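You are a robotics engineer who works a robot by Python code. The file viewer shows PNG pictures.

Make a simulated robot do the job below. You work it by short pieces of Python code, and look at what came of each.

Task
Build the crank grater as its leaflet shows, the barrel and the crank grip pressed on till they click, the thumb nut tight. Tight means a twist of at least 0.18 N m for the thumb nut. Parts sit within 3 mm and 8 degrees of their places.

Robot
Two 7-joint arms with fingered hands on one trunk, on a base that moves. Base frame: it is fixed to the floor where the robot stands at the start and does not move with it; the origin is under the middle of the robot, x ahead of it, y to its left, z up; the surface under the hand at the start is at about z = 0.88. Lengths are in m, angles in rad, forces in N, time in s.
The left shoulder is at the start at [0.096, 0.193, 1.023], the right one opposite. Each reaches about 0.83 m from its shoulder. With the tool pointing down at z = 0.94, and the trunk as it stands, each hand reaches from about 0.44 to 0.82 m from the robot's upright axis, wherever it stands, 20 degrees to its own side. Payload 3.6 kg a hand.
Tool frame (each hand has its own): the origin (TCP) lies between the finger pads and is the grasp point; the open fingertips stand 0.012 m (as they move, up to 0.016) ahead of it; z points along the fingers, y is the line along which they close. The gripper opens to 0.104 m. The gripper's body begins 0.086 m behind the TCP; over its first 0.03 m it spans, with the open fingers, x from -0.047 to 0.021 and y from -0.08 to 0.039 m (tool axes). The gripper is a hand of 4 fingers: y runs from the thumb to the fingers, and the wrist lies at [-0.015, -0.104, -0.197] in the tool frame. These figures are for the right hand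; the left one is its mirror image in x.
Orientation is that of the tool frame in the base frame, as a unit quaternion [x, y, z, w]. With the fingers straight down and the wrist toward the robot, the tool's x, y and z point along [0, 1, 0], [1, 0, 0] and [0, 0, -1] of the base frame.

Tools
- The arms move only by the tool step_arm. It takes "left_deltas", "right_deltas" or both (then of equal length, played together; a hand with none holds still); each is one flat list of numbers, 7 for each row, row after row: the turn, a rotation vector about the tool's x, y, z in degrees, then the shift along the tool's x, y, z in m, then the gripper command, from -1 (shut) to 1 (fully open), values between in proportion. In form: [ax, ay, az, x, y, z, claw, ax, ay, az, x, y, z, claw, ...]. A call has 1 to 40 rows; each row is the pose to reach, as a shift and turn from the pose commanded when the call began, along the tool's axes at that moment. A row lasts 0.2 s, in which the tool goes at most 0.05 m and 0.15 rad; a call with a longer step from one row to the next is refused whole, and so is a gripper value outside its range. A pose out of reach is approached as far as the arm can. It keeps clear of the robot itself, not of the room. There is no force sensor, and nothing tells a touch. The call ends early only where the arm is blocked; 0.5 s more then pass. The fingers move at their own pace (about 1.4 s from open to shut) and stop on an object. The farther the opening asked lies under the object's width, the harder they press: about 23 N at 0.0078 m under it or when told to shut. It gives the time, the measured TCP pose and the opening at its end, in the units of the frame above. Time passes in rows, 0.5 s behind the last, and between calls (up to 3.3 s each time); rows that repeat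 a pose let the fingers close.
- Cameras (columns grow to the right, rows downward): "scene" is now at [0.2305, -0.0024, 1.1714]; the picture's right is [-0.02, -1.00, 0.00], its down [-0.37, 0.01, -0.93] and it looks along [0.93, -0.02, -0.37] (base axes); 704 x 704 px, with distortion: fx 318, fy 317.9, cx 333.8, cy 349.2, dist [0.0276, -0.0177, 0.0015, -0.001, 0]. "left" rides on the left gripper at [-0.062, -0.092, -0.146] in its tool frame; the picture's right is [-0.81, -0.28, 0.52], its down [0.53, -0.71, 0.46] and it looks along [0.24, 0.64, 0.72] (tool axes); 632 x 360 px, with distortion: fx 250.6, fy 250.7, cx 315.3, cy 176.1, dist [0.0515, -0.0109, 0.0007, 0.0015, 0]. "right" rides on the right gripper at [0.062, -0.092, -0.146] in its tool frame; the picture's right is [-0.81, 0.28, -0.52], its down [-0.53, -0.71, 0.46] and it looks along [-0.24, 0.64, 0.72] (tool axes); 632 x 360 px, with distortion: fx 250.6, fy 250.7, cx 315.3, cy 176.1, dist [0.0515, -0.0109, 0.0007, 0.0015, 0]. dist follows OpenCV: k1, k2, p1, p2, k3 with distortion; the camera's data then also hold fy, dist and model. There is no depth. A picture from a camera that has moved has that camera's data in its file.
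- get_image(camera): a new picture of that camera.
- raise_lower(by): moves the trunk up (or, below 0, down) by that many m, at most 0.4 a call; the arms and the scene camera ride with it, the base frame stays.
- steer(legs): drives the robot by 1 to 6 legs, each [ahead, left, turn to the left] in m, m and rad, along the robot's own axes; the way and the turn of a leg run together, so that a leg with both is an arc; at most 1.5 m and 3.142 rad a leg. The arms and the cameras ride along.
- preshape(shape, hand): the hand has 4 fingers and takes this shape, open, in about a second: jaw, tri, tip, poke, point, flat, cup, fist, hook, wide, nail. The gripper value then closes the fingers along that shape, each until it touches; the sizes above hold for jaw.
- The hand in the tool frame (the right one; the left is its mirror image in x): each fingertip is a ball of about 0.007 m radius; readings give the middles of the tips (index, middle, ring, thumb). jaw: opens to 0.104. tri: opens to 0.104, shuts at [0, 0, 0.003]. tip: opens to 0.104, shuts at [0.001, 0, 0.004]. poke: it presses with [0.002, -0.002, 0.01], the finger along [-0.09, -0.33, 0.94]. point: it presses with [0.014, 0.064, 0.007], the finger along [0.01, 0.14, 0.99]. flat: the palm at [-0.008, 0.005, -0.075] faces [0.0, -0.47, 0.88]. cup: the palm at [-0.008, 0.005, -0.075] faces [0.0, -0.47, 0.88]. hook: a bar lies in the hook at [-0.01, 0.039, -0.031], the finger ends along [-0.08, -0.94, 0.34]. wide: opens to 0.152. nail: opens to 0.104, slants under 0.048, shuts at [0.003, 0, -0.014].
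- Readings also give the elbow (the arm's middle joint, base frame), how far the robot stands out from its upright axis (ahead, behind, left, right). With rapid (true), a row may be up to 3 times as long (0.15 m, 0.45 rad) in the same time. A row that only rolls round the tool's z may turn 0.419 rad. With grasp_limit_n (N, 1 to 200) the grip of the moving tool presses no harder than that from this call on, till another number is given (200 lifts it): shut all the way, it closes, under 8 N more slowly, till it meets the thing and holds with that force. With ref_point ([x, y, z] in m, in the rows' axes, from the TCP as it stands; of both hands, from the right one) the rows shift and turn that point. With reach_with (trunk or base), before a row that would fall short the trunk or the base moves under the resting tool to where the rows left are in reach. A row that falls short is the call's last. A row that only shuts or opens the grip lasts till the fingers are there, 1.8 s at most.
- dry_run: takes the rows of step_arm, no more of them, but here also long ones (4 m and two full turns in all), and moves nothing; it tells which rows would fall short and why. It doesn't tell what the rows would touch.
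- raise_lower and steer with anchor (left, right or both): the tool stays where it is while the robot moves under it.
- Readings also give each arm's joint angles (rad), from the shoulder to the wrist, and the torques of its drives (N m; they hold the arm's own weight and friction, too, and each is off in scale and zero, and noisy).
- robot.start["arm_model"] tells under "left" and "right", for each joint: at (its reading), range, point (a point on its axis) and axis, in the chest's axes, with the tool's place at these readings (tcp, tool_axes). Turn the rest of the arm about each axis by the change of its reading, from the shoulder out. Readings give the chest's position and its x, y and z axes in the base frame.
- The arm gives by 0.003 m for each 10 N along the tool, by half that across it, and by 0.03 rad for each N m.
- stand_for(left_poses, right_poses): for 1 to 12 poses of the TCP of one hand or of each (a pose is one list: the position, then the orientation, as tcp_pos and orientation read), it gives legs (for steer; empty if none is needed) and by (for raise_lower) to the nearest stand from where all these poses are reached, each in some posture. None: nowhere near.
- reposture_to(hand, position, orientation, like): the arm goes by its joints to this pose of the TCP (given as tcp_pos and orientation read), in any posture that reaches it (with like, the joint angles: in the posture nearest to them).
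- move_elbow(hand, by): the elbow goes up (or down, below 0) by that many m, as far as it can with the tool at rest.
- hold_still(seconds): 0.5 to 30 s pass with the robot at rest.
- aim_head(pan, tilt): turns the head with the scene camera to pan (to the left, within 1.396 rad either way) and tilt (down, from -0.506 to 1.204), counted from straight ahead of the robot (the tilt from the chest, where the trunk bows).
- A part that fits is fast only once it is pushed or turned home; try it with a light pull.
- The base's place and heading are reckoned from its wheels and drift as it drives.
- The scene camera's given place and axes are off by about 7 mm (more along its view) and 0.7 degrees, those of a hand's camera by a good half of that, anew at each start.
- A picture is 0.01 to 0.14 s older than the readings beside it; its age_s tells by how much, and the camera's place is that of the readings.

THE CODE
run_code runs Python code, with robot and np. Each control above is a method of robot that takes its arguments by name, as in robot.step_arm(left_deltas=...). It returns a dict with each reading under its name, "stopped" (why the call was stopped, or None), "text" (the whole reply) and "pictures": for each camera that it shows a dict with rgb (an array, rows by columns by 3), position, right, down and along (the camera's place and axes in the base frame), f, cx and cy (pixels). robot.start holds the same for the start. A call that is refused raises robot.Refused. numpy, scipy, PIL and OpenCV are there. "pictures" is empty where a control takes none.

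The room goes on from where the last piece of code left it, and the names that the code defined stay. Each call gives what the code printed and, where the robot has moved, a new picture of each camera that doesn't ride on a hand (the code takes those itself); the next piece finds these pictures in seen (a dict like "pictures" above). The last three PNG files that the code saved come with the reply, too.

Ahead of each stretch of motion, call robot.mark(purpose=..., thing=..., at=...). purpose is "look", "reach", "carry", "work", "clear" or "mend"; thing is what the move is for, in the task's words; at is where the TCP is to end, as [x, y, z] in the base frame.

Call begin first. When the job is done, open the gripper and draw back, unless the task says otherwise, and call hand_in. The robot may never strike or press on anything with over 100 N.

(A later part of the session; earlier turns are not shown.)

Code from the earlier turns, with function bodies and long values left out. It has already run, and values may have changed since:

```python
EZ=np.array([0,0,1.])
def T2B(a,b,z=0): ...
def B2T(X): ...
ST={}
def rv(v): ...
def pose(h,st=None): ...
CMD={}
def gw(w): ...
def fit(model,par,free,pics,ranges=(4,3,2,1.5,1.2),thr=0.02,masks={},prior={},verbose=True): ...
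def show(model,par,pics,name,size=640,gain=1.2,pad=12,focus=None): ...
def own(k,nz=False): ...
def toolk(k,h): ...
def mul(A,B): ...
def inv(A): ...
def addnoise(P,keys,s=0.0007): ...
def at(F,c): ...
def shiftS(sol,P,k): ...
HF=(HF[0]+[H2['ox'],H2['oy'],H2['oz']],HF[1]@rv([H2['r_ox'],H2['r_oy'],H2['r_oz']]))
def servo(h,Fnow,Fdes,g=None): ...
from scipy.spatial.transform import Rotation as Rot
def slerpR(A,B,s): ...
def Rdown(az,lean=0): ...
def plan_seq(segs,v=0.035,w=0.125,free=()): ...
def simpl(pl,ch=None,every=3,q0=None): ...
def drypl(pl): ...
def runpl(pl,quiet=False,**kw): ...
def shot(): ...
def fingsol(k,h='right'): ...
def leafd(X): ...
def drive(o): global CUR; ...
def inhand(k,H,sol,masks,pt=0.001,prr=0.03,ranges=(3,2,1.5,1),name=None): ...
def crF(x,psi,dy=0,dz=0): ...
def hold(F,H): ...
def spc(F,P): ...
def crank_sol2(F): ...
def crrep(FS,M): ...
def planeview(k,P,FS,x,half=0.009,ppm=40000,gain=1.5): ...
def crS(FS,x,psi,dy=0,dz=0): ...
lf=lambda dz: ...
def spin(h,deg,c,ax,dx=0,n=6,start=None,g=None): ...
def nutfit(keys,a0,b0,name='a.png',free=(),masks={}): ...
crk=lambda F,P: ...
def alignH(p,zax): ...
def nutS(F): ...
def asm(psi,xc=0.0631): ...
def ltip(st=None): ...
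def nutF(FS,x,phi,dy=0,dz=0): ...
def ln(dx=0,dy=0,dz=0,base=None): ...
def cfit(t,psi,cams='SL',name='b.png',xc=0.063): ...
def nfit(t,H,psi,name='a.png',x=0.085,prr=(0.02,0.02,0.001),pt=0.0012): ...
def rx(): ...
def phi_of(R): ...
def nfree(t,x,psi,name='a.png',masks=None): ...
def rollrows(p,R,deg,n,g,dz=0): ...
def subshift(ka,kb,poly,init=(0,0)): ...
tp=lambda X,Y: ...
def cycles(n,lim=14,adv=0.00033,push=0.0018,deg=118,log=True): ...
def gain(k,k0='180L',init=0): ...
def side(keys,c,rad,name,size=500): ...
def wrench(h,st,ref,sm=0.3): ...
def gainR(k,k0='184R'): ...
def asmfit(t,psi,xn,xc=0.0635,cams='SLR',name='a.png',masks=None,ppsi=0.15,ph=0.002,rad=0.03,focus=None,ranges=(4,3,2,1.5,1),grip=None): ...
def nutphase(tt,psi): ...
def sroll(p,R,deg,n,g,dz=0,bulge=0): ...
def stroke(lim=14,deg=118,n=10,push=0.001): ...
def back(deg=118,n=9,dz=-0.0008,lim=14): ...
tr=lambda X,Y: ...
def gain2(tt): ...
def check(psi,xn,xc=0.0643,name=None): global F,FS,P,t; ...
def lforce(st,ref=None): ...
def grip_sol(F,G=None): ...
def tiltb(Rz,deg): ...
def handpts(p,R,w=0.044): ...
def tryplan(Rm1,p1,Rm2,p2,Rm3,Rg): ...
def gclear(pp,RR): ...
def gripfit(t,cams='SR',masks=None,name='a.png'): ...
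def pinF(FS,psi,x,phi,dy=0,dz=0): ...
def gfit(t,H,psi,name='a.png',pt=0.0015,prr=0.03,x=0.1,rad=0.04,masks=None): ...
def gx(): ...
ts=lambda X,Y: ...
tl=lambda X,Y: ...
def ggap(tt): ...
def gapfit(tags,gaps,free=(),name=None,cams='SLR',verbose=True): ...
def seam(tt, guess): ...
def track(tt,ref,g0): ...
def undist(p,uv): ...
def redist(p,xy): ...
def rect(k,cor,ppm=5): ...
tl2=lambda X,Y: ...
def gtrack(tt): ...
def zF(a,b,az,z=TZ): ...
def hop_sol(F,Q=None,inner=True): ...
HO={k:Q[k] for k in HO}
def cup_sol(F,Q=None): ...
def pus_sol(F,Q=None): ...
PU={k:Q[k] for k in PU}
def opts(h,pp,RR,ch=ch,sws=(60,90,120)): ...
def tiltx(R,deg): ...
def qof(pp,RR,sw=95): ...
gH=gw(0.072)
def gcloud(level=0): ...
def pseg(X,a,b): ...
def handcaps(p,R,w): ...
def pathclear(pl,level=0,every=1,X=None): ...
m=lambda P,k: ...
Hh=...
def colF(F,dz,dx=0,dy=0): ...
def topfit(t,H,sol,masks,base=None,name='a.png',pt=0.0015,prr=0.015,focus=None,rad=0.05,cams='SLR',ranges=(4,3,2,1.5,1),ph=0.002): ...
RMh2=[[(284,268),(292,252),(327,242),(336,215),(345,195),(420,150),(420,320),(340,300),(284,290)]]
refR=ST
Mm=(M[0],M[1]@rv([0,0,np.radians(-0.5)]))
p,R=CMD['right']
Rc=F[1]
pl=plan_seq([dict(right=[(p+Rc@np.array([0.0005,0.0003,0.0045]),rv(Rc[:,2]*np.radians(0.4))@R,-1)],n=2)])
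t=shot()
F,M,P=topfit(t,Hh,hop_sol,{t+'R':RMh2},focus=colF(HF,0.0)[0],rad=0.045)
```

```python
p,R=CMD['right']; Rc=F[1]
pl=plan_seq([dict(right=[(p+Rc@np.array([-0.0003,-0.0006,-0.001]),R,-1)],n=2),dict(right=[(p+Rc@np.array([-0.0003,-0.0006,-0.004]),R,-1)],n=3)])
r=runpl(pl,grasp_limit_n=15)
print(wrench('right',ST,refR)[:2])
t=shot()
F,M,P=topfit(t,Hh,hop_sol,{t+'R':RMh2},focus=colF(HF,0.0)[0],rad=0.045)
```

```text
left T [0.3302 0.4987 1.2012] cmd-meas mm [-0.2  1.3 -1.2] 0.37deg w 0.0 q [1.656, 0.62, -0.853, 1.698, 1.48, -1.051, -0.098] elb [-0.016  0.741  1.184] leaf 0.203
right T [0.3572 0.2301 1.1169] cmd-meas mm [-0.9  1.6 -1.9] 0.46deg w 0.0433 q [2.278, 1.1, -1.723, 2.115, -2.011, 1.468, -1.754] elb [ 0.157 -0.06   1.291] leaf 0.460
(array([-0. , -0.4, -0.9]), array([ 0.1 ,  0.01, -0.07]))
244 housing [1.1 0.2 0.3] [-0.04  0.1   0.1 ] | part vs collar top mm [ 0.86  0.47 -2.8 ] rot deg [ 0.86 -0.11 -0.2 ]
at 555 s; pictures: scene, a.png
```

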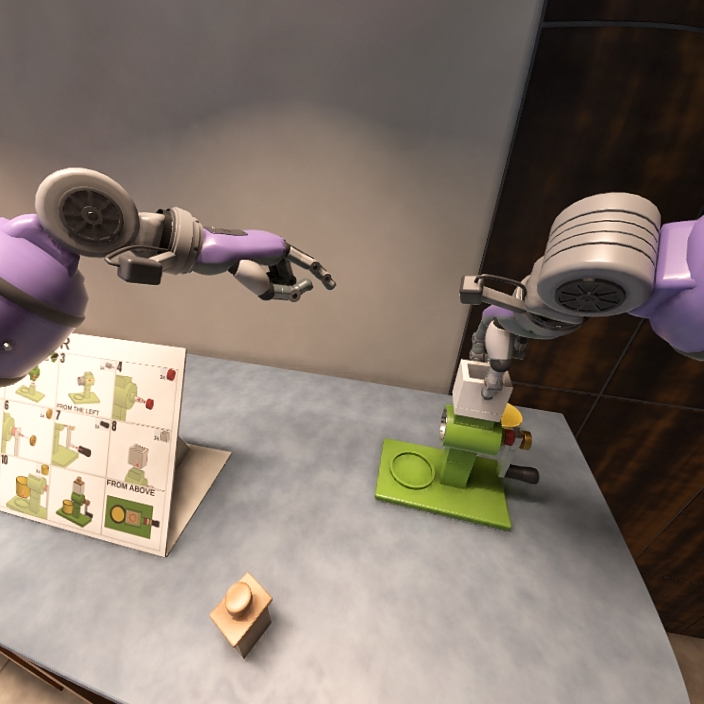

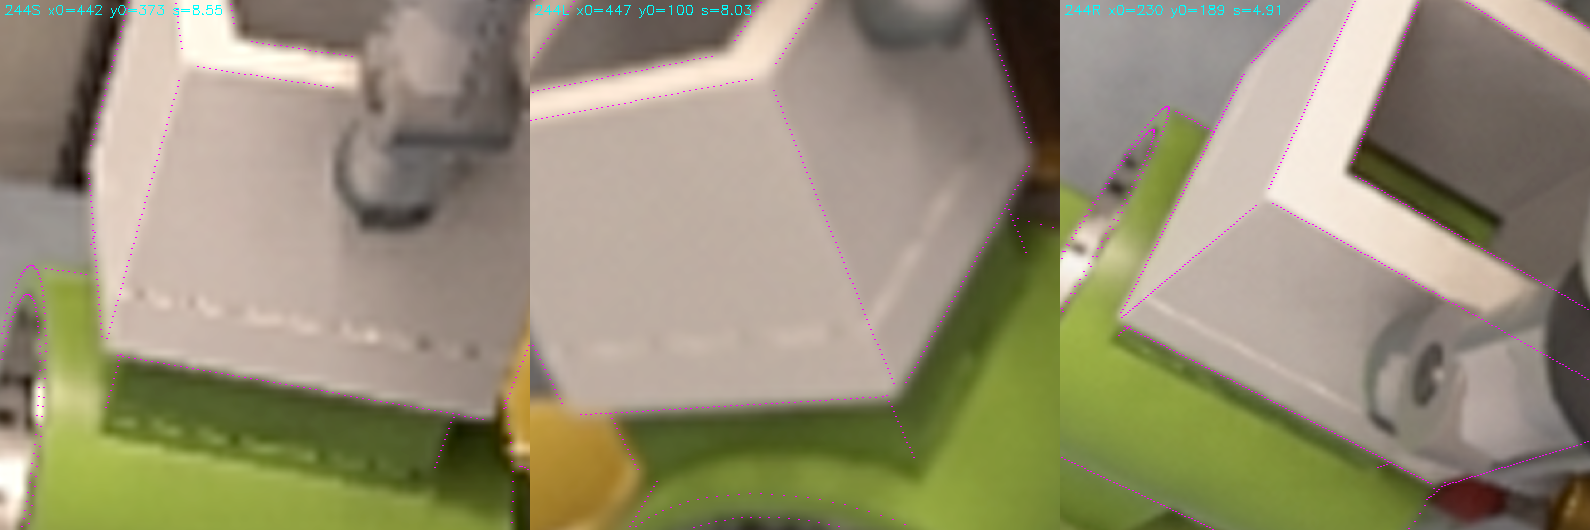

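```python
p,R=CMD['right']; Rc=F[1]
robot.mark(purpose='work',thing='hopper',at=[float(x) for x in p+Rc@np.array([0,0,-0.008])])
pl=plan_seq([dict(right=[(p+Rc@np.array([0,0,-0.012]),rv(Rc[:,0]*np.radians(-0.4))@R,-1)],n=5)])
r=runpl(pl,grasp_limit_n=15)
print(wrench('right',ST,refR)[:2])
t=shot()
F,M,P=topfit(t,Hh,hop_sol,{t+'R':RMh2},focus=colF(HF,0.0)[0],rad=0.045)
```

```text
left T [0.3301 0.4988 1.2014] cmd-meas mm [-0.1  1.2 -1.4] 0.52deg w 0.0 q [1.656, 0.62, -0.853, 1.698, 1.48, -1.051, -0.098] elb [-0.016  0.742  1.184] leaf 0.203
right T [0.3577 0.2315 1.1057] cmd-meas mm [-1.3  0.2 -2.7] 0.47deg w 0.0433 q [2.253, 1.1, -1.731, 2.117, -2.032, 1.456, -1.744] elb [ 0.158 -0.06   1.287] leaf 0.455
(array([ 0.7, -0.6, -4.1]), array([0.06, 0.06, 0.02]))
245 housing [ 0.9  0.2 -0.3] [ 0.02  0.07 -0.08] | part vs collar top mm [  0.49   0.29 -13.38] rot deg [0.15 0.25 0.59]
at 556 s; pictures: scene, a.png
```

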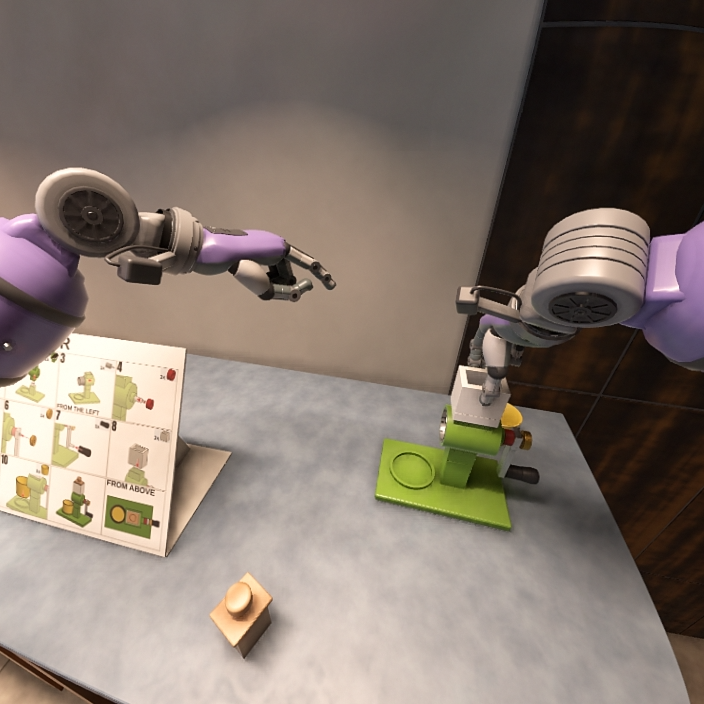

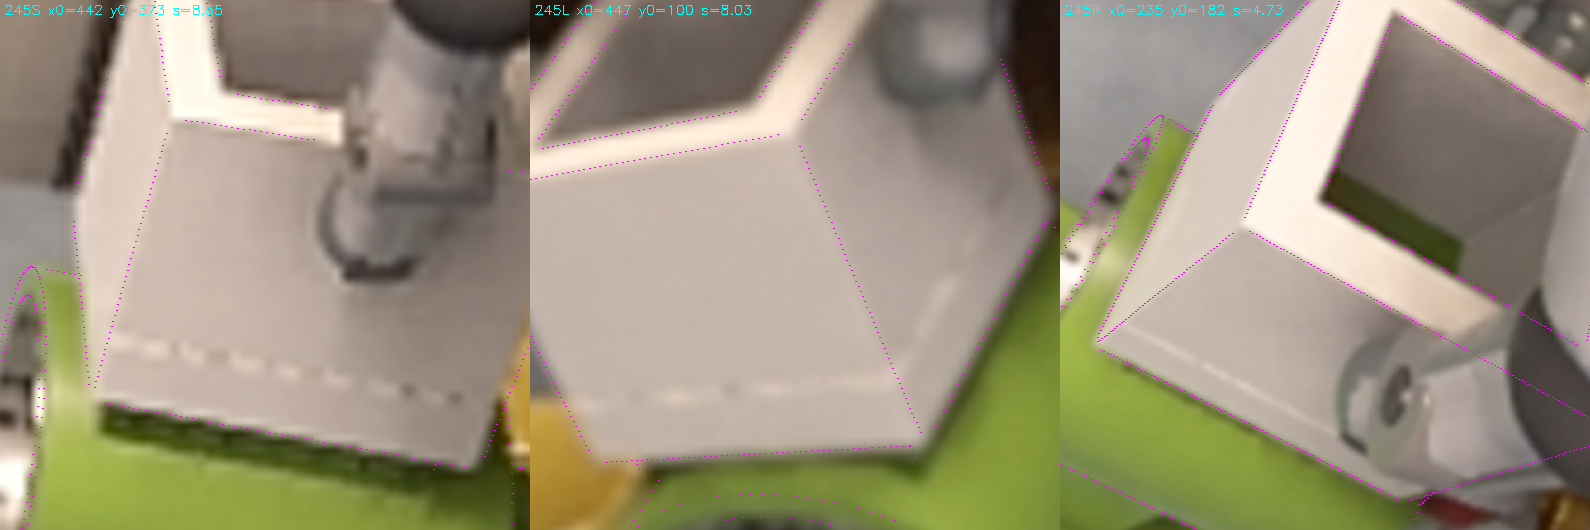

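```python
p,R=CMD['right']; Rc=F[1]
pl=plan_seq([dict(right=[(p+Rc@np.array([0,0,-0.008]),R,-1)],n=3)])
r=runpl(pl,grasp_limit_n=20)
print(wrench('right',ST,refR)[:2])
t=shot()
F,M,P=topfit(t,Hh,hop_sol,{t+'R':RMh2},focus=colF(HF,0.0)[0],rad=0.045)
```

```text
left T [0.3283 0.4993 1.2012] cmd-meas mm [ 1.7  0.7 -1.2] 0.52deg w 0.0 q [1.655, 0.62, -0.853, 1.698, 1.48, -1.051, -0.099] elb [-0.017  0.741  1.184] leaf 0.204
right T [0.357  0.2314 1.1048] cmd-meas mm [-0.6  0.3 -9.8] 0.80deg w 0.0423 q [2.246, 1.1, -1.731, 2.117, -2.04, 1.449, -1.738] elb [ 0.157 -0.06   1.286] leaf 0.454
(array([  1.1,  -1.3, -15.4]), array([ 0.39,  0.05, -0.03]))
246 housing [ 1.4 -0.6 -0.2] [-0.07 -0.15  0.12] | part vs collar top mm [  0.23   0.08 -13.42] rot deg [-0.23  0.09  0.37]
at 557 s; pictures: scene, a.png
```

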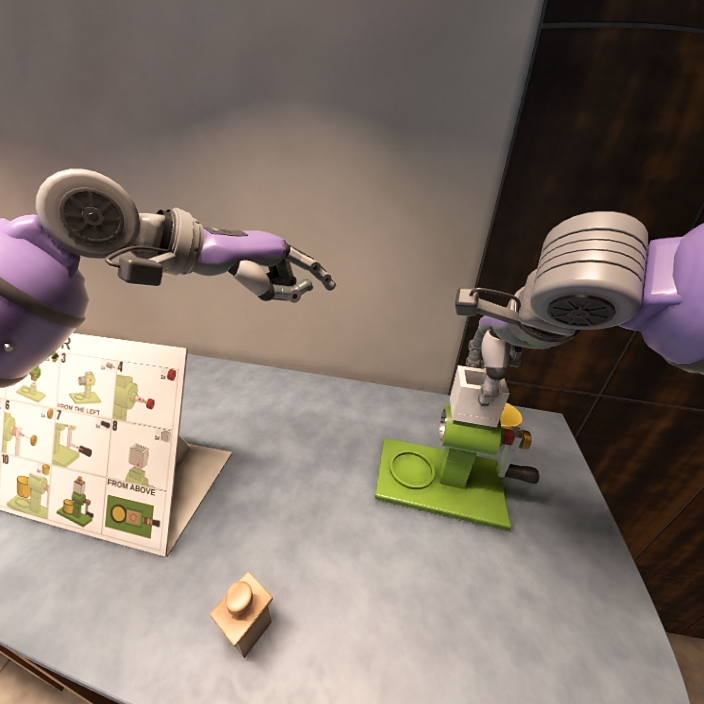

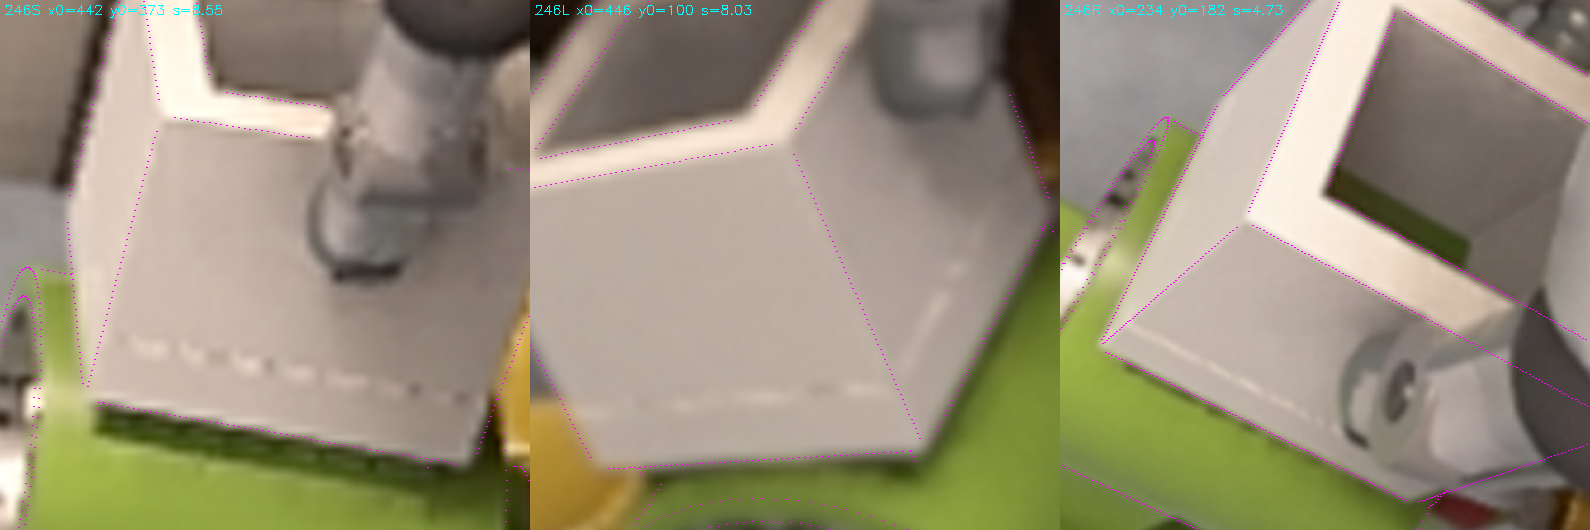

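```python
FHOP=M; FHS=F
pusF=lambda Q:zF(Q['a'],Q['b'],np.degrees(Q['r_az']))
P_=fit(lambda P,k:pus_sol(pusF(P),P),PU,['a','b','r_az'],{'246S':own('246S')},ranges=(3,2,1.5,1))
show(lambda P,k:pus_sol(pusF(P),P),P_,{'246S':own('246S')},'a.png',size=500)
p,R=CMD['right']; pm,Rm=pose('right')
p0=p+EZ*0.008
gK=gw(0.048)
Rpk=Rdown(68)
pK=T2B(PU['a'],PU['b'],0.968)
pl=plan_seq([dict(right=[(p0,R,-1)],n=2),dict(right=[(p0,R,gH)],n=1),dict(right=[(p0+EZ*0.045,R,gH),(T2B(0.30,0.29,1.17),Rdown(12),gH),(T2B(0.14,0.44,1.10),Rdown(55),gK),(pK+EZ*0.065,Rpk,gK)],ease=True,v=0.04)])
print(len(pl['right'])); simpl(pl,every=2); print(pathclear(pl,1)); print(drypl(pl))
```

```text
a=89.59(0.08)  b=484.52(0.09)  r_az=-24.77(0.33)
    246S 237 / 237 med 0.27
17
0  | r [0.36 0.23 1.1 ] [ 2.2  1.1 -1.7  2.1 -2.   1.4 -1.7] e0.000 elb[ 0.16 -0.06  1.28] leaf 0.340 | arms 0.167
2  | r [0.36 0.23 1.1 ] [ 2.2  1.1 -1.7  2.1 -2.   1.5 -1.7] e0.000 elb[ 0.16 -0.06  1.29] leaf 0.341 | arms 0.167
4  | r [0.35 0.24 1.15] [ 2.3  1.1 -1.7  2.1 -1.9  1.5 -1.8] e0.000 elb[ 0.16 -0.05  1.31] leaf 0.354 | arms 0.176
6  | r [0.3  0.29 1.17] [ 2.4  1.  -1.6  2.2 -1.8  1.5 -1.8] e0.000 elb[ 0.17 -0.03  1.32] leaf 0.319 | arms 0.151
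8  | r [0.25 0.34 1.15] [ 2.3  0.9 -1.6  2.3 -1.8  1.4 -1.8] e0.000 elb[ 0.18 -0.01  1.32] leaf 0.273 | arms 0.119
10  | r [0.2  0.38 1.13] [ 2.3  0.8 -1.6  2.4 -1.9  1.4 -1.8] e0.000 elb[0.2  0.02 1.32] leaf 0.235 | arms 0.102
12  | r [0.15 0.43 1.11] [ 2.2  0.6 -1.6  2.4 -1.9  1.3 -1.8] e0.000 elb[0.21 0.07 1.32] leaf 0.204 | arms 0.103
14  | r [0.11 0.47 1.06] [ 2.1  0.5 -1.7  2.4 -2.1  1.2 -1.9] e0.000 elb[0.23 0.12 1.29] leaf 0.180 | arms 0.115
16  | r [0.09 0.48 1.03] [ 2.1  0.4 -1.7  2.4 -2.2  1.2 -1.9] e0.000 elb[0.23 0.15 1.27] leaf 0.168 | arms 0.130
[(21, -8), (25, -8), (25, 5), (45, 6), (73, 22), (82, 31), (95, 47), (97, 57), (106, 84), (123, 108), (145, 137), (171, 170), (191, 205), (178, 235), (158, 253), (144, 266), (137, 273)]
True
at 557 s; pictures: scene, a.png
```

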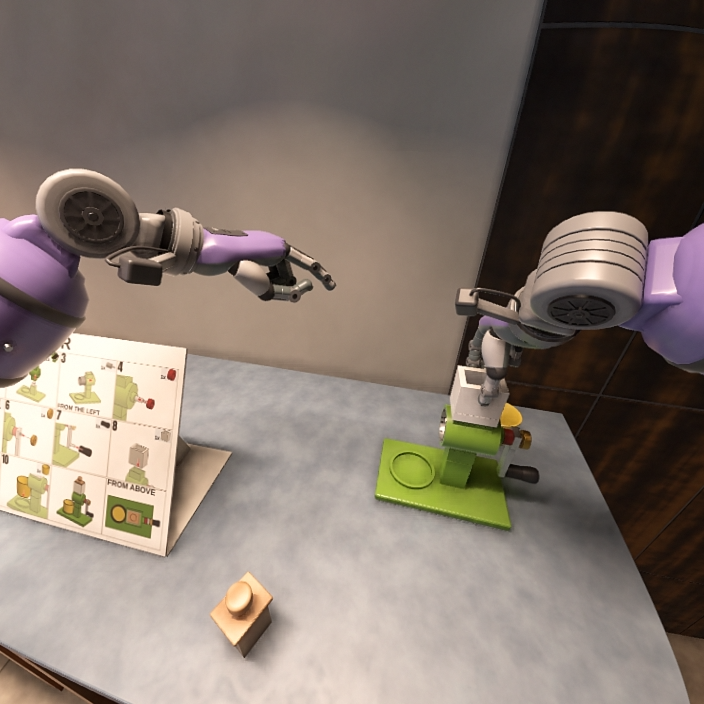

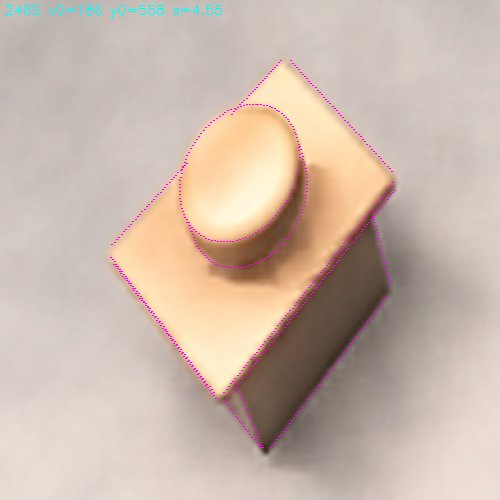

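```python
robot.mark(purpose='clear',thing='hopper',at=[float(x) for x in p0+EZ*0.045])
runpl(plan_seq([dict(right=[(p0,R,-1)],n=2),dict(right=[(p0,R,gH)],n=1)]),quiet=True,grasp_limit_n=15)
robot.mark(purpose='reach',thing='pusher',at=[float(x) for x in pK])
pl=plan_seq([dict(right=[(p0+EZ*0.05,R,gH),(T2B(0.30,0.29,1.17),Rdown(12),gH),(T2B(0.14,0.44,1.10),Rdown(55),gK),(pK+EZ*0.05,Rpk,gK)],ease=True,v=0.04)])
r=runpl(pl,grasp_limit_n=15)
t=shot()
keys=[t+'S',t+'R']
P0,fr,pr=addnoise(PU,keys,0.001)
m=lambda P,k:shiftS(pus_sol(pusF(P),P)+fingsol(k,'right'),P,k)
P_=fit(m,P0,['a','b','r_az']+fr,{k:own(k) for k in keys},ranges=(5,3,2,1.5,1),prior=pr,masks={t+'R':RMh2})
show(m,P_,{k:own(k) for k in keys},'a.png',size=700,focus=(T2B(PU['a'],PU['b'],0.95),0.07))
```

```text
left T [0.3305 0.4992 1.2001] cmd-meas mm [-0.5  0.8 -0.1] 0.52deg w 0.0 q [1.672, 0.62, -0.848, 1.702, 1.482, -1.059, -0.091] elb [-0.015  0.742  1.182] leaf 0.203
right T [0.0904 0.484  1.0173] cmd-meas mm [-1.2  0.7  0.7] 0.38deg w 0.0486 q [2.07, 0.38, -1.756, 2.354, -2.22, 1.164, -1.836] elb [0.231 0.152 1.267] leaf 0.344
a=90.11(0.72)  b=483.92(0.72)  r_az=-24.56(0.27)  n_247Sx=-0.51(0.72)  n_247Sy=0.20(0.73)  n_247Sz=-0.25(0.89)  n_247Rx=0.52(0.72)  n_247Ry=-0.20(0.73)  n_247Rz=0.32(0.53)
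    247S 132 / 163 med 0.37    247R 213 / 262 med 0.25
at 562 s; pictures: scene, a.png
```

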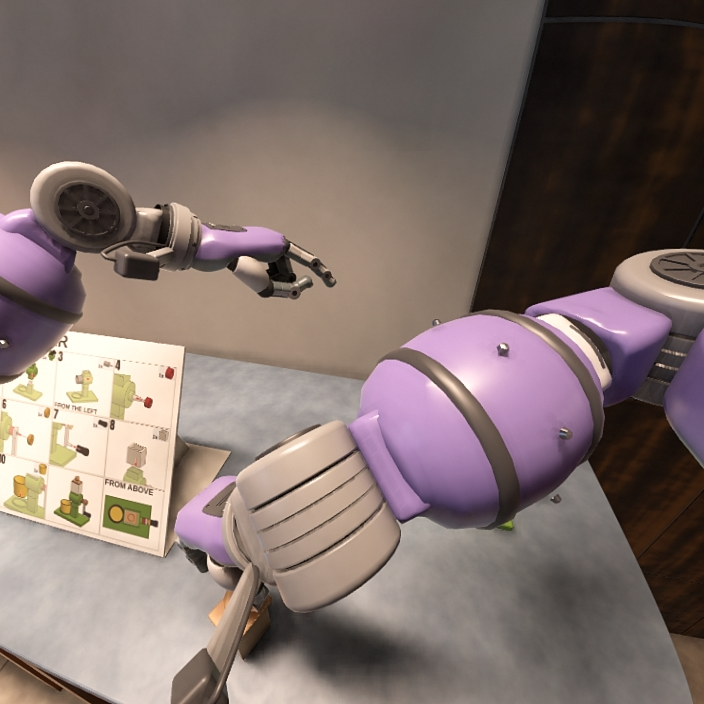

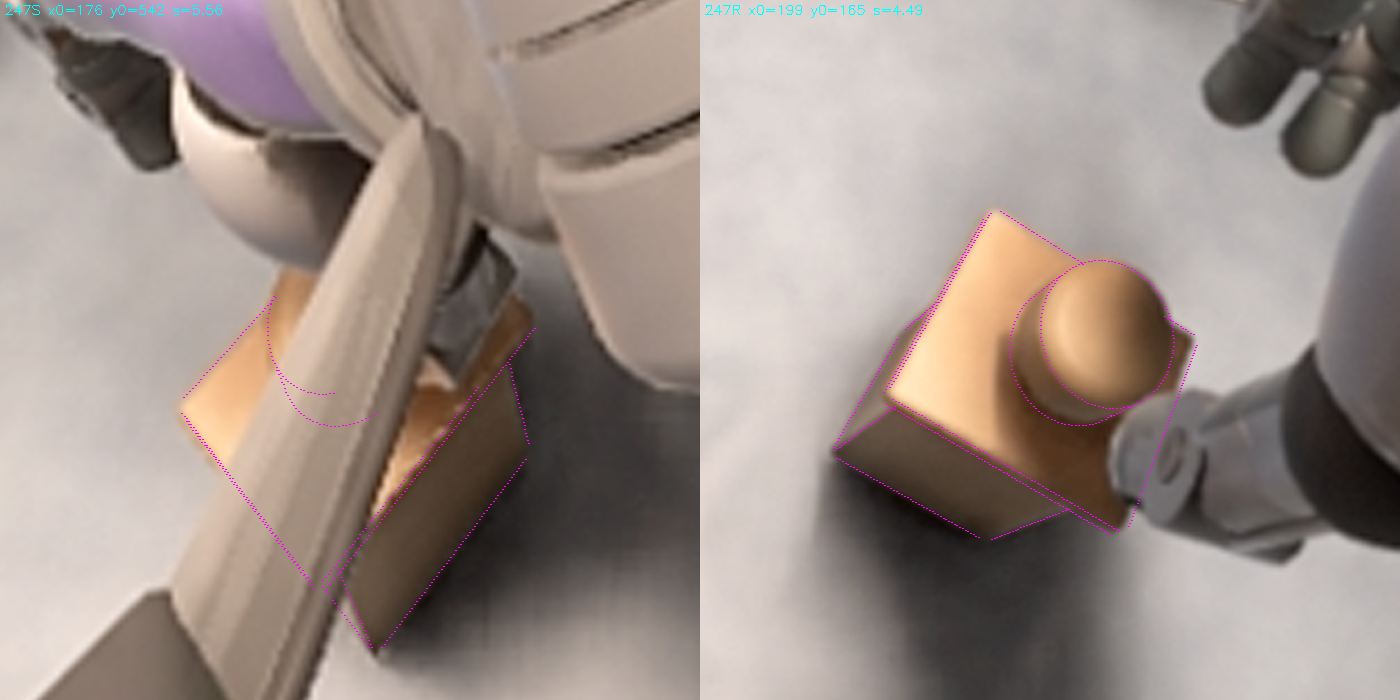

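```python
c=T2B(0.0901,0.4839,0.96)
side([t+'R','246S'],c,0.03,'a.png',size=750)
```

```text
at 562 s; pictures: a.png
```

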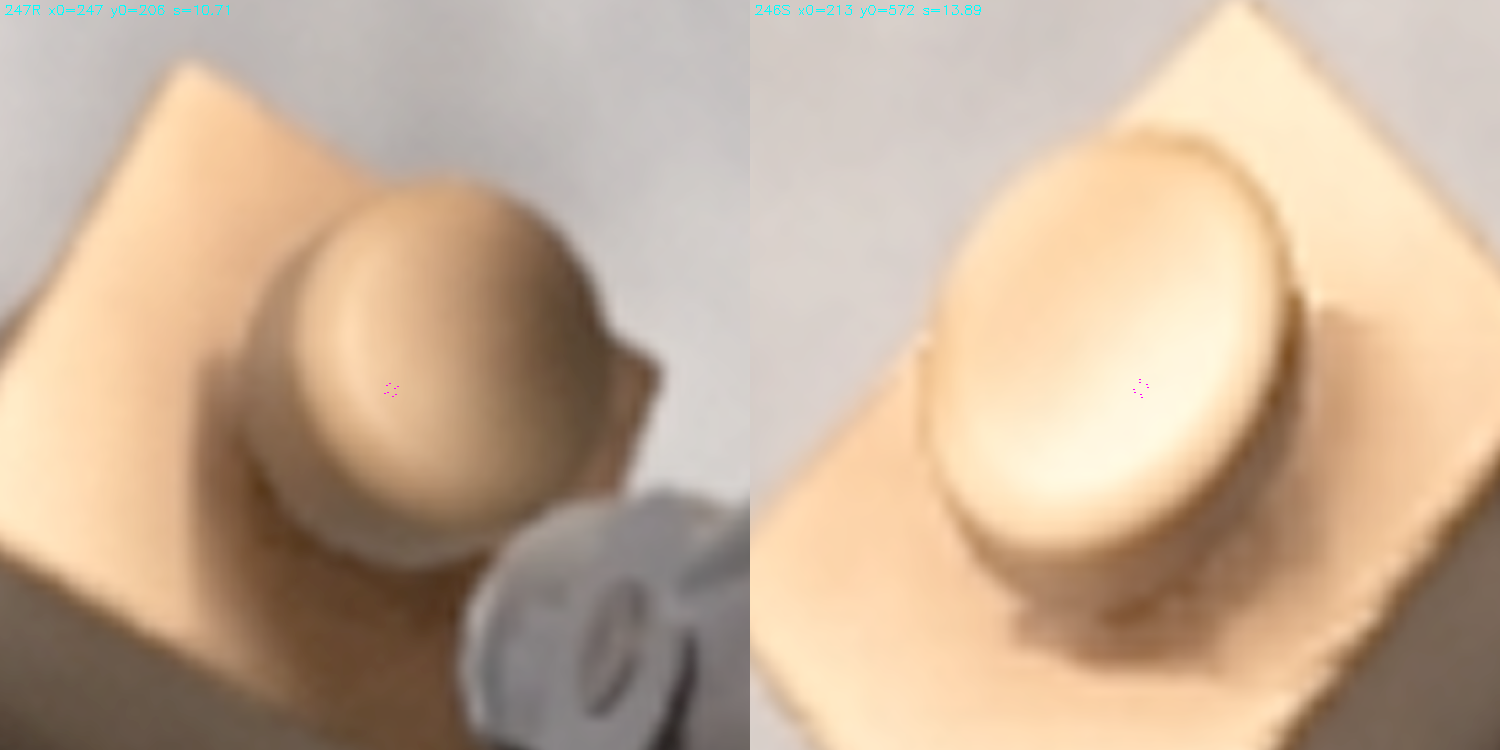

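```python
pK=T2B(0.0900,0.4840,0.9684)
robot.mark(purpose='reach',thing='pusher',at=[float(x) for x in pK])
runpl(plan_seq([dict(right=[(pK,Rpk,gK)],ease=True,v=0.02)]),quiet=True,grasp_limit_n=15)
r=runpl(plan_seq([dict(right=[(pK,Rpk,-1)],n=1)]),grasp_limit_n=15)
t=shot()
Fp0=zF(0.0901,0.4839,-24.6)
Hp0=mul(inv(pose('right')),Fp0)
Hp=inhand(t+'R',Hp0,pus_sol,RMh2,pt=0.002,name='a.png')
print(np.round(Hp[0]*1000,1),np.round(Hp[1],3))
```

```text
left T [0.3305 0.4993 1.2001] cmd-meas mm [-0.5  0.7 -0.1] 0.52deg w 0.0 q [1.672, 0.62, -0.848, 1.702, 1.482, -1.059, -0.091] elb [-0.015  0.742  1.182] leaf 0.203
right T [0.0916 0.4824 0.9682] cmd-meas mm [-1.6  1.6  0.2] 0.41deg w 0.0209 q [1.953, 0.374, -1.848, 2.327, -2.396, 1.148, -1.812] elb [0.233 0.154 1.23 ] leaf 0.329
mx=-0.60(0.17)  my=0.04(0.24)  mz=2.32(0.56)  r_mx=2.18(0.16)  r_my=-0.06(0.15)  r_mz=-0.16(0.28)
    248R 213 / 309 med 0.32
[ 1.9  0.8 90.1] [[-0.999 -0.039 -0.005]
 [-0.039  0.999  0.039]
 [ 0.003  0.039 -0.999]]
at 565 s; pictures: scene, a.png
```

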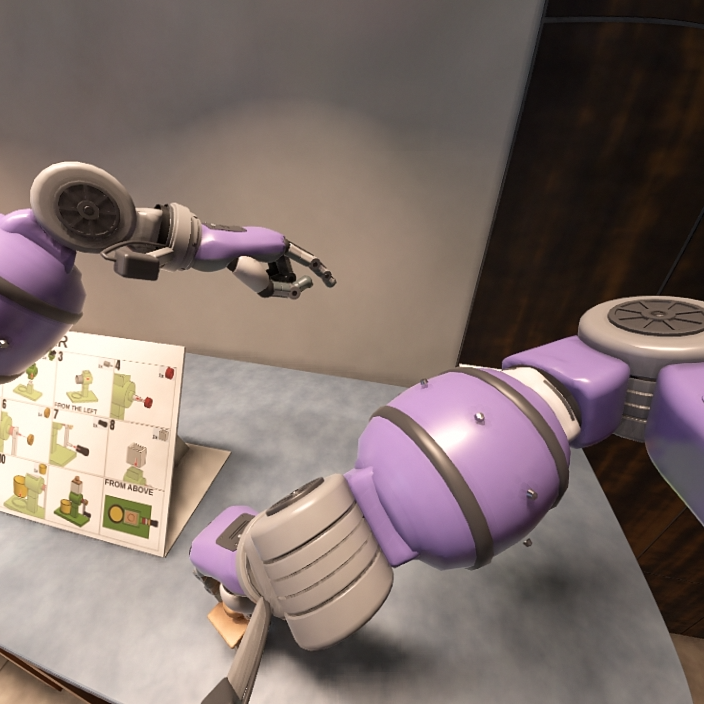

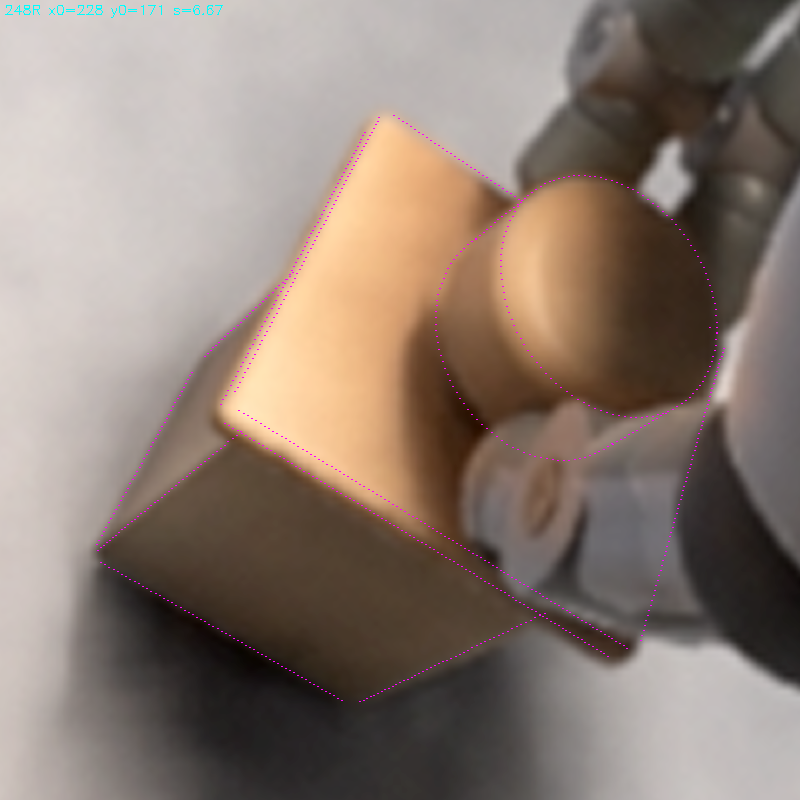

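```python
FT=at(FHOP,[0,0,HO['H']])   # hopper top frame
print(B2T(FT[0]))
pA,RA,_=hold(at(FT,[0,0,0.016]),Hp)
p,R=CMD['right']
pl=plan_seq([dict(right=[(p+EZ*0.03,R,-1,0.015),(T2B(0.11,0.46,1.07),Rdown(62),-1),(T2B(0.22,0.34,1.20),slerpR(R,RA,0.65),-1),(T2B(0.30,0.27,1.235),slerpR(R,RA,0.92),-1),(pA,RA,-1,0.025)],ease=True,v=0.04)])
print(len(pl['right'])); simpl(pl,every=2); print(pathclear(pl,1)); print(drypl(pl))
X=gcloud(1)
print([int(1000*(pseg(X,pp,pp+RR[:,2]*0.065).min()-0.03)) for pp,RR,g in pl['right']])
```

```text
[0.3562 0.2326 1.1148]
17
0  | r [0.09 0.48 0.98] [ 2.   0.4 -1.8  2.3 -2.4  1.1 -1.8] e0.000 elb[0.23 0.15 1.23] leaf 0.151 | arms 0.156
2  | r [0.09 0.48 1.01] [ 2.1  0.4 -1.8  2.4 -2.2  1.2 -1.8] e0.000 elb[0.23 0.15 1.26] leaf 0.163 | arms 0.145
4  | r [0.12 0.45 1.08] [ 2.2  0.5 -1.6  2.4 -2.   1.2 -1.8] e0.000 elb[0.22 0.11 1.3 ] leaf 0.192 | arms 0.111
6  | r [0.16 0.41 1.12] [ 2.3  0.7 -1.6  2.4 -1.9  1.3 -1.8] e0.000 elb[0.21 0.06 1.33] leaf 0.223 | arms 0.108
8  | r [0.2  0.37 1.17] [ 2.4  0.8 -1.5  2.4 -1.7  1.5 -1.8] e0.000 elb[0.19 0.02 1.35] leaf 0.258 | arms 0.122
10  | r [0.24 0.32 1.21] [ 2.5  0.9 -1.5  2.3 -1.7  1.6 -1.8] e0.000 elb[ 0.17 -0.01  1.35] leaf 0.299 | arms 0.135
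12  | r [0.29 0.28 1.23] [ 2.5  1.  -1.6  2.1 -1.7  1.7 -1.8] e0.000 elb[ 0.16 -0.03  1.35] leaf 0.347 | arms 0.167
14  | r [0.33 0.25 1.23] [ 2.5  1.  -1.6  2.  -1.8  1.6 -1.9] e0.000 elb[ 0.16 -0.04  1.33] leaf 0.377 | arms 0.194
16  | r [0.35 0.23 1.22] [ 2.5  1.  -1.6  2.  -1.8  1.6 -1.9] e0.000 elb[ 0.15 -0.05  1.33] leaf 0.392 | arms 0.201
[(103, 269), (112, 269), (126, 265), (150, 256), (173, 246), (192, 218), (192, 190), (177, 166), (167, 148), (164, 136), (157, 117), (154, 104), (157, 103), (154, 101), (148, 94), (144, 90), (143, 88)]
True
[289, 288, 280, 266, 246, 218, 191, 167, 138, 110, 79, 50, 31, 20, 13, 10, 8]
at 565 s; pictures: scene
```

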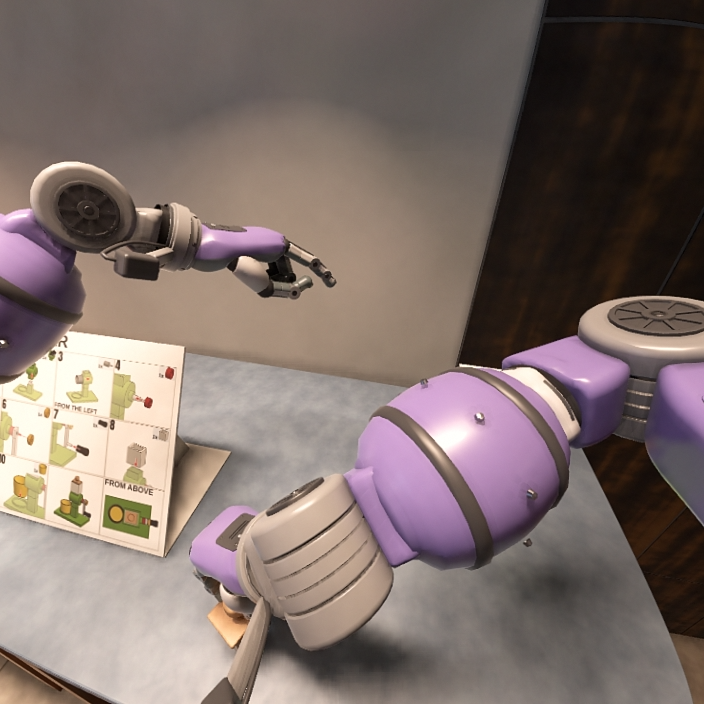

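```python
robot.mark(purpose='carry',thing='pusher',at=[float(x) for x in hold(at(FT,[0,0,-0.064]),Hp)[0]])
r=runpl(pl,grasp_limit_n=15)
t=shot()
RMp=[[(335,222),(330,232),(297,232),(295,252),(305,262),(335,268),(420,300),(420,150),(345,190)],[(300,190),(312,165),(360,150),(350,215),(333,222),(322,196),(305,202)]]
Hp=inhand(t+'R',Hp,pus_sol,RMp,pt=0.002)
def hopF(Fh): return mul(Fh,LHOP)
LHOP=mul(inv(FHS),FHOP)
F,M,P=topfit(t,Hp,pus_sol,{t+'R':RMp},base=lambda Fh:hop_sol(hopF(Fh)),focus=FT[0]+EZ*0.02,rad=0.075)
def rel(F,M):
    L=mul(inv(at(hopF(F),[0,0,HO['H']])),M); print('pusher vs hopper top mm',np.round(L[0]*1000,2),'rot',np.round(np.degrees(Rot.from_matrix(L[1]).as_rotvec()),2))
rel(F,M)
```

```text
left T [0.3305 0.4992 1.2001] cmd-meas mm [-0.5  0.8 -0.1] 0.52deg w 0.0 q [1.665, 0.62, -0.852, 1.7, 1.48, -1.056, -0.094] elb [-0.015  0.741  1.182] leaf 0.202
right T [0.3526 0.23   1.2223] cmd-meas mm [-0.8  0.8 -1.5] 0.45deg w 0.0197 q [2.461, 1.042, -1.597, 1.998, -1.812, 1.625, -1.944] elb [ 0.154 -0.051  1.327] leaf 0.509
mx=1.64(0.22)  my=-1.63(0.23)  mz=-0.75(0.55)  r_mx=0.89(0.15)  r_my=0.69(0.18)  r_mz=-1.03(0.28)
    249R 216 / 310 med 0.33
249 housing [ 1.3  0.  -0.5] [-0.18  0.02 -0.1 ] | part vs collar top mm [-0.56 -2.09 68.2 ] rot deg [0.76 0.2  2.48]
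pusher vs hopper top mm [-0.92 -2.49 20.83] rot [0.99 0.1  2.11]
at 569 s; pictures: scene, a.png
```

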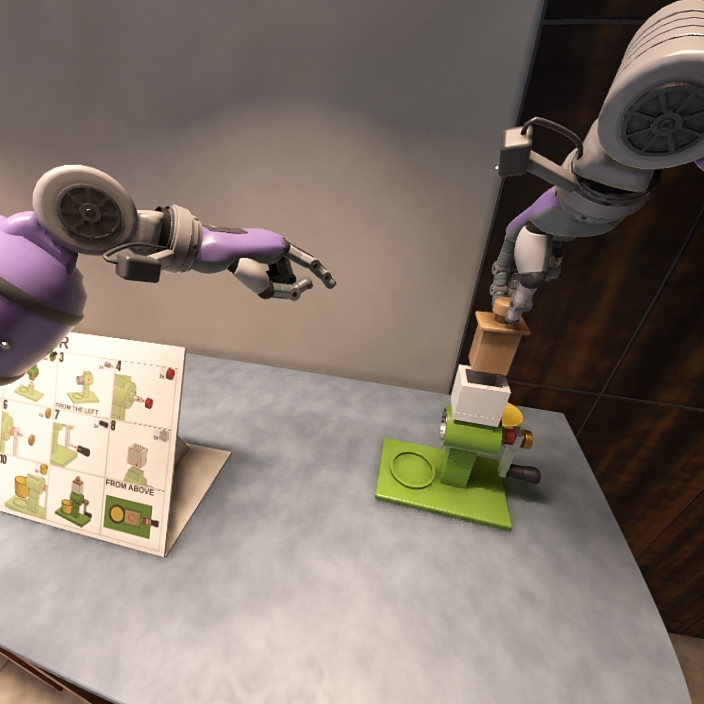

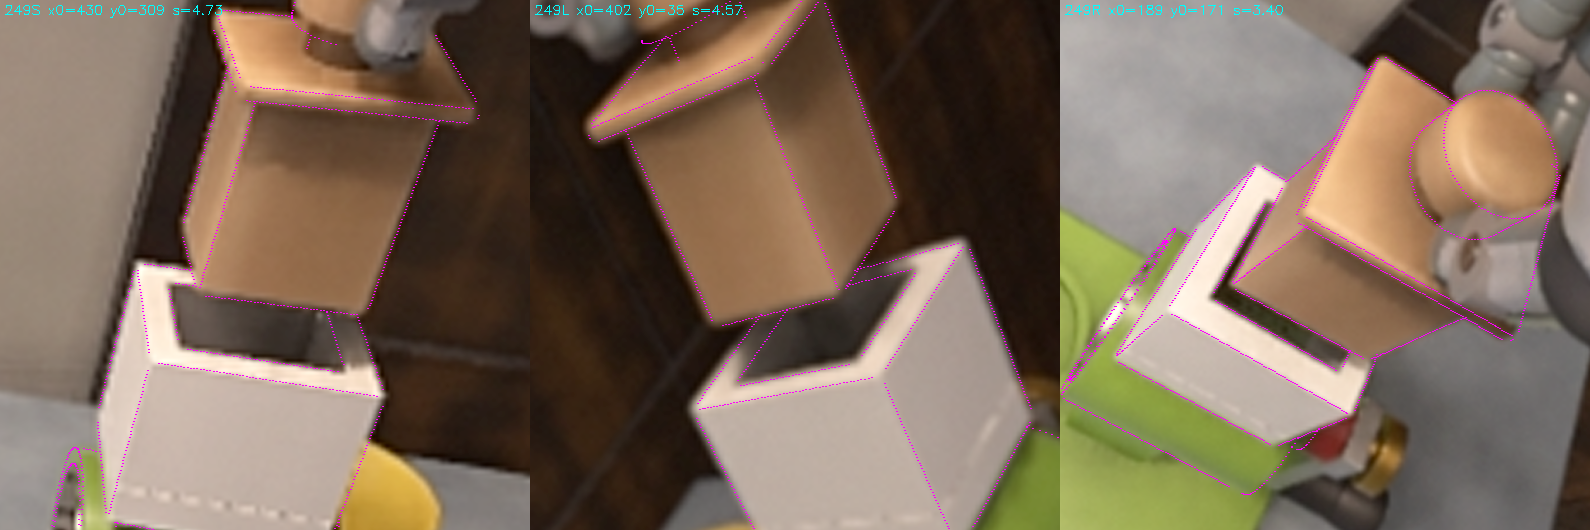

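```python
Hp=mul(inv(toolk(t+'R','right')),M)
topF=lambda F,dz=0,dx=0,dy=0: at(hopF(F),[dx,dy,HO['H']+dz])
pl=plan_seq([dict(right=[servo('right',M,topF(F,0.002))],n=4,ease=True)])
r=runpl(pl,grasp_limit_n=15); refR=ST
t=shot()
F,M,P=topfit(t,Hp,pus_sol,{t+'R':RMp},base=lambda Fh:hop_sol(hopF(Fh)),focus=FT[0]+EZ*0.005,rad=0.05)
rel(F,M)
```

```text
left T [0.3306 0.4993 1.2002] cmd-meas mm [-0.6  0.7 -0.2] 0.52deg w 0.0 q [1.672, 0.62, -0.848, 1.702, 1.482, -1.059, -0.091] elb [-0.014  0.741  1.182] leaf 0.203
right T [0.3561 0.2298 1.2037] cmd-meas mm [-0.4  0.4 -1.7] 0.19deg w 0.0197 q [2.47, 1.035, -1.656, 1.998, -1.82, 1.607, -1.892] elb [ 0.157 -0.049  1.325] leaf 0.497
250 housing [ 1.3 -0.5 -0. ] [-0.16 -0.07 -0.04] | part vs collar top mm [-1.16 -0.96 49.43] rot deg [-1.76  0.66  0.19]
pusher vs hopper top mm [-1.5  -1.29  2.06] rot [-1.53  0.58 -0.18]
at 570 s; pictures: scene, a.png
```

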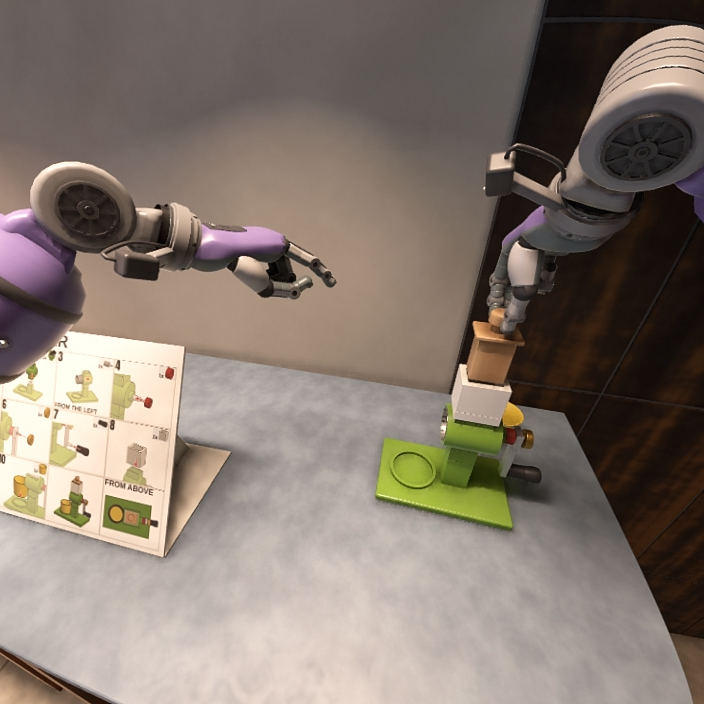

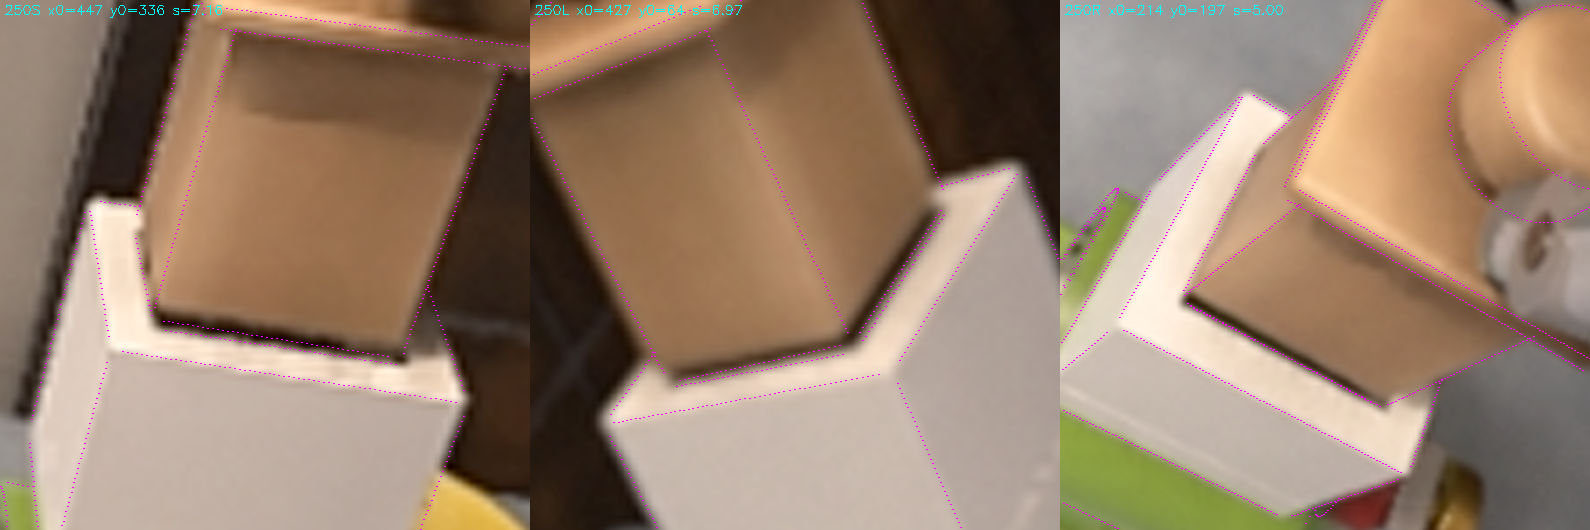

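```python
def jointfit(tags,H,name='a.png',dims=False,rad=0.05,focus=None):
    keys=[t_+c for t_ in tags for c in 'SLR']
    P=dict(ox=0.,oy=0.,oz=0.,r_ox=0.,r_oy=0.,r_oz=0.,mx=0.,my=0.,mz=0.,r_mx=0.,r_my=0.,r_mz=0.)
    pr=dict(ox=.002,oy=.002,oz=.001,r_ox=.008,r_oy=.008,r_oz=.02,mx=.002,my=.002,mz=.002,r_mx=.02,r_my=.02,r_mz=.02)
    for t_ in tags:
        for a in 'xyz': P['t'+t_+a]=0.; pr['t'+t_+a]=0.0005; P['r_t'+t_+a]=0.; pr['r_t'+t_+a]=0.003
    if dims:
        for n in('lx','ly','h','fx','fy','ft'): P[n]=PU[n]; pr[n]=0.0005
        for n in('ix','iy'): P[n]=HO[n]; pr[n]=0.0005
    P,fr,p2=addnoise(P,keys,0.002); pr.update(p2)
    FHo=lambda P:(FHOP[0]+[P['ox'],P['oy'],P['oz']],FHOP[1]@rv([P['r_ox'],P['r_oy'],P['r_oz']]))
    HH=lambda P:(H[0]+np.array([P['mx'],P['my'],P['mz']]),H[1]@rv([P['r_mx'],P['r_my'],P['r_mz']]))
    T0={t_:toolk(t_+'R','right') for t_ in tags}
    TT=lambda P,t_:(T0[t_][0]+[P['t'+t_+a] for a in 'xyz'],rv([P['r_t'+t_+a] for a in 'xyz'])@T0[t_][1])
    occ={k:fingsol(k,'right') for k in keys}
    def m(P,k):
        t_=k[:-1]; Q={**PU,**{n:P[n] for n in('lx','ly','h','fx','fy','ft') if n in P}}; Q2={**HO,**{n:P[n] for n in('ix','iy') if n in P}}
        Fo=FHo(P); Mp=mul(TT(P,t_),HH(P))
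        if k[-1]=='R': D=mul(T0[t_],inv(TT(P,t_))); Fo=mul(D,Fo); Mp=mul(D,Mp)
        return shiftS(hop_sol(Fo,Q2)+pus_sol(Mp,Q)+occ[k],P,k)
    ps={k:own(k) for k in keys}
    P=fit(m,P,list(P),ps,ranges=(3,2,1.5,1,1),masks={t_+'R':RMp for t_ in tags},prior=pr,thr=0.015,verbose=False)
    Ft=at(FHo(P),[0,0,HO['H']])
    for t_ in tags:
        L=mul(inv(Ft),mul(TT(P,t_),HH(P))); print(t_,np.round(L[0]*1000,2),np.round(np.degrees(Rot.from_matrix(L[1]).as_rotvec()),2))
    if dims: print({n:round(P[n]*1000,2) for n in('lx','ly','h','fx','fy','ft','ix','iy')})
    show(m,P,{k:ps[k] for k in keys[-3:]},name,focus=(Ft[0] if focus is None else focus,rad),size=530)
    return Ft,mul(TT(P,tags[-1]),HH(P)),HH(P),P
Ft,M,H2,PJ=jointfit(['249','250'],Hp,dims=True,rad=0.04)
```

```text
249 [-0.8  -1.81 21.09] [1.23 0.01 1.61]
250 [-0.97  0.7   3.25] [ 0.09  0.07 -0.7 ]
{'lx': np.float64(42.44), 'ly': np.float64(33.74), 'h': np.float64(63.77), 'fx': np.float64(53.99), 'fy': np.float64(44.46), 'ft': np.float64(3.32), 'ix': np.float64(43.71), 'iy': np.float64(33.37)}
at 570 s; pictures: a.png
```

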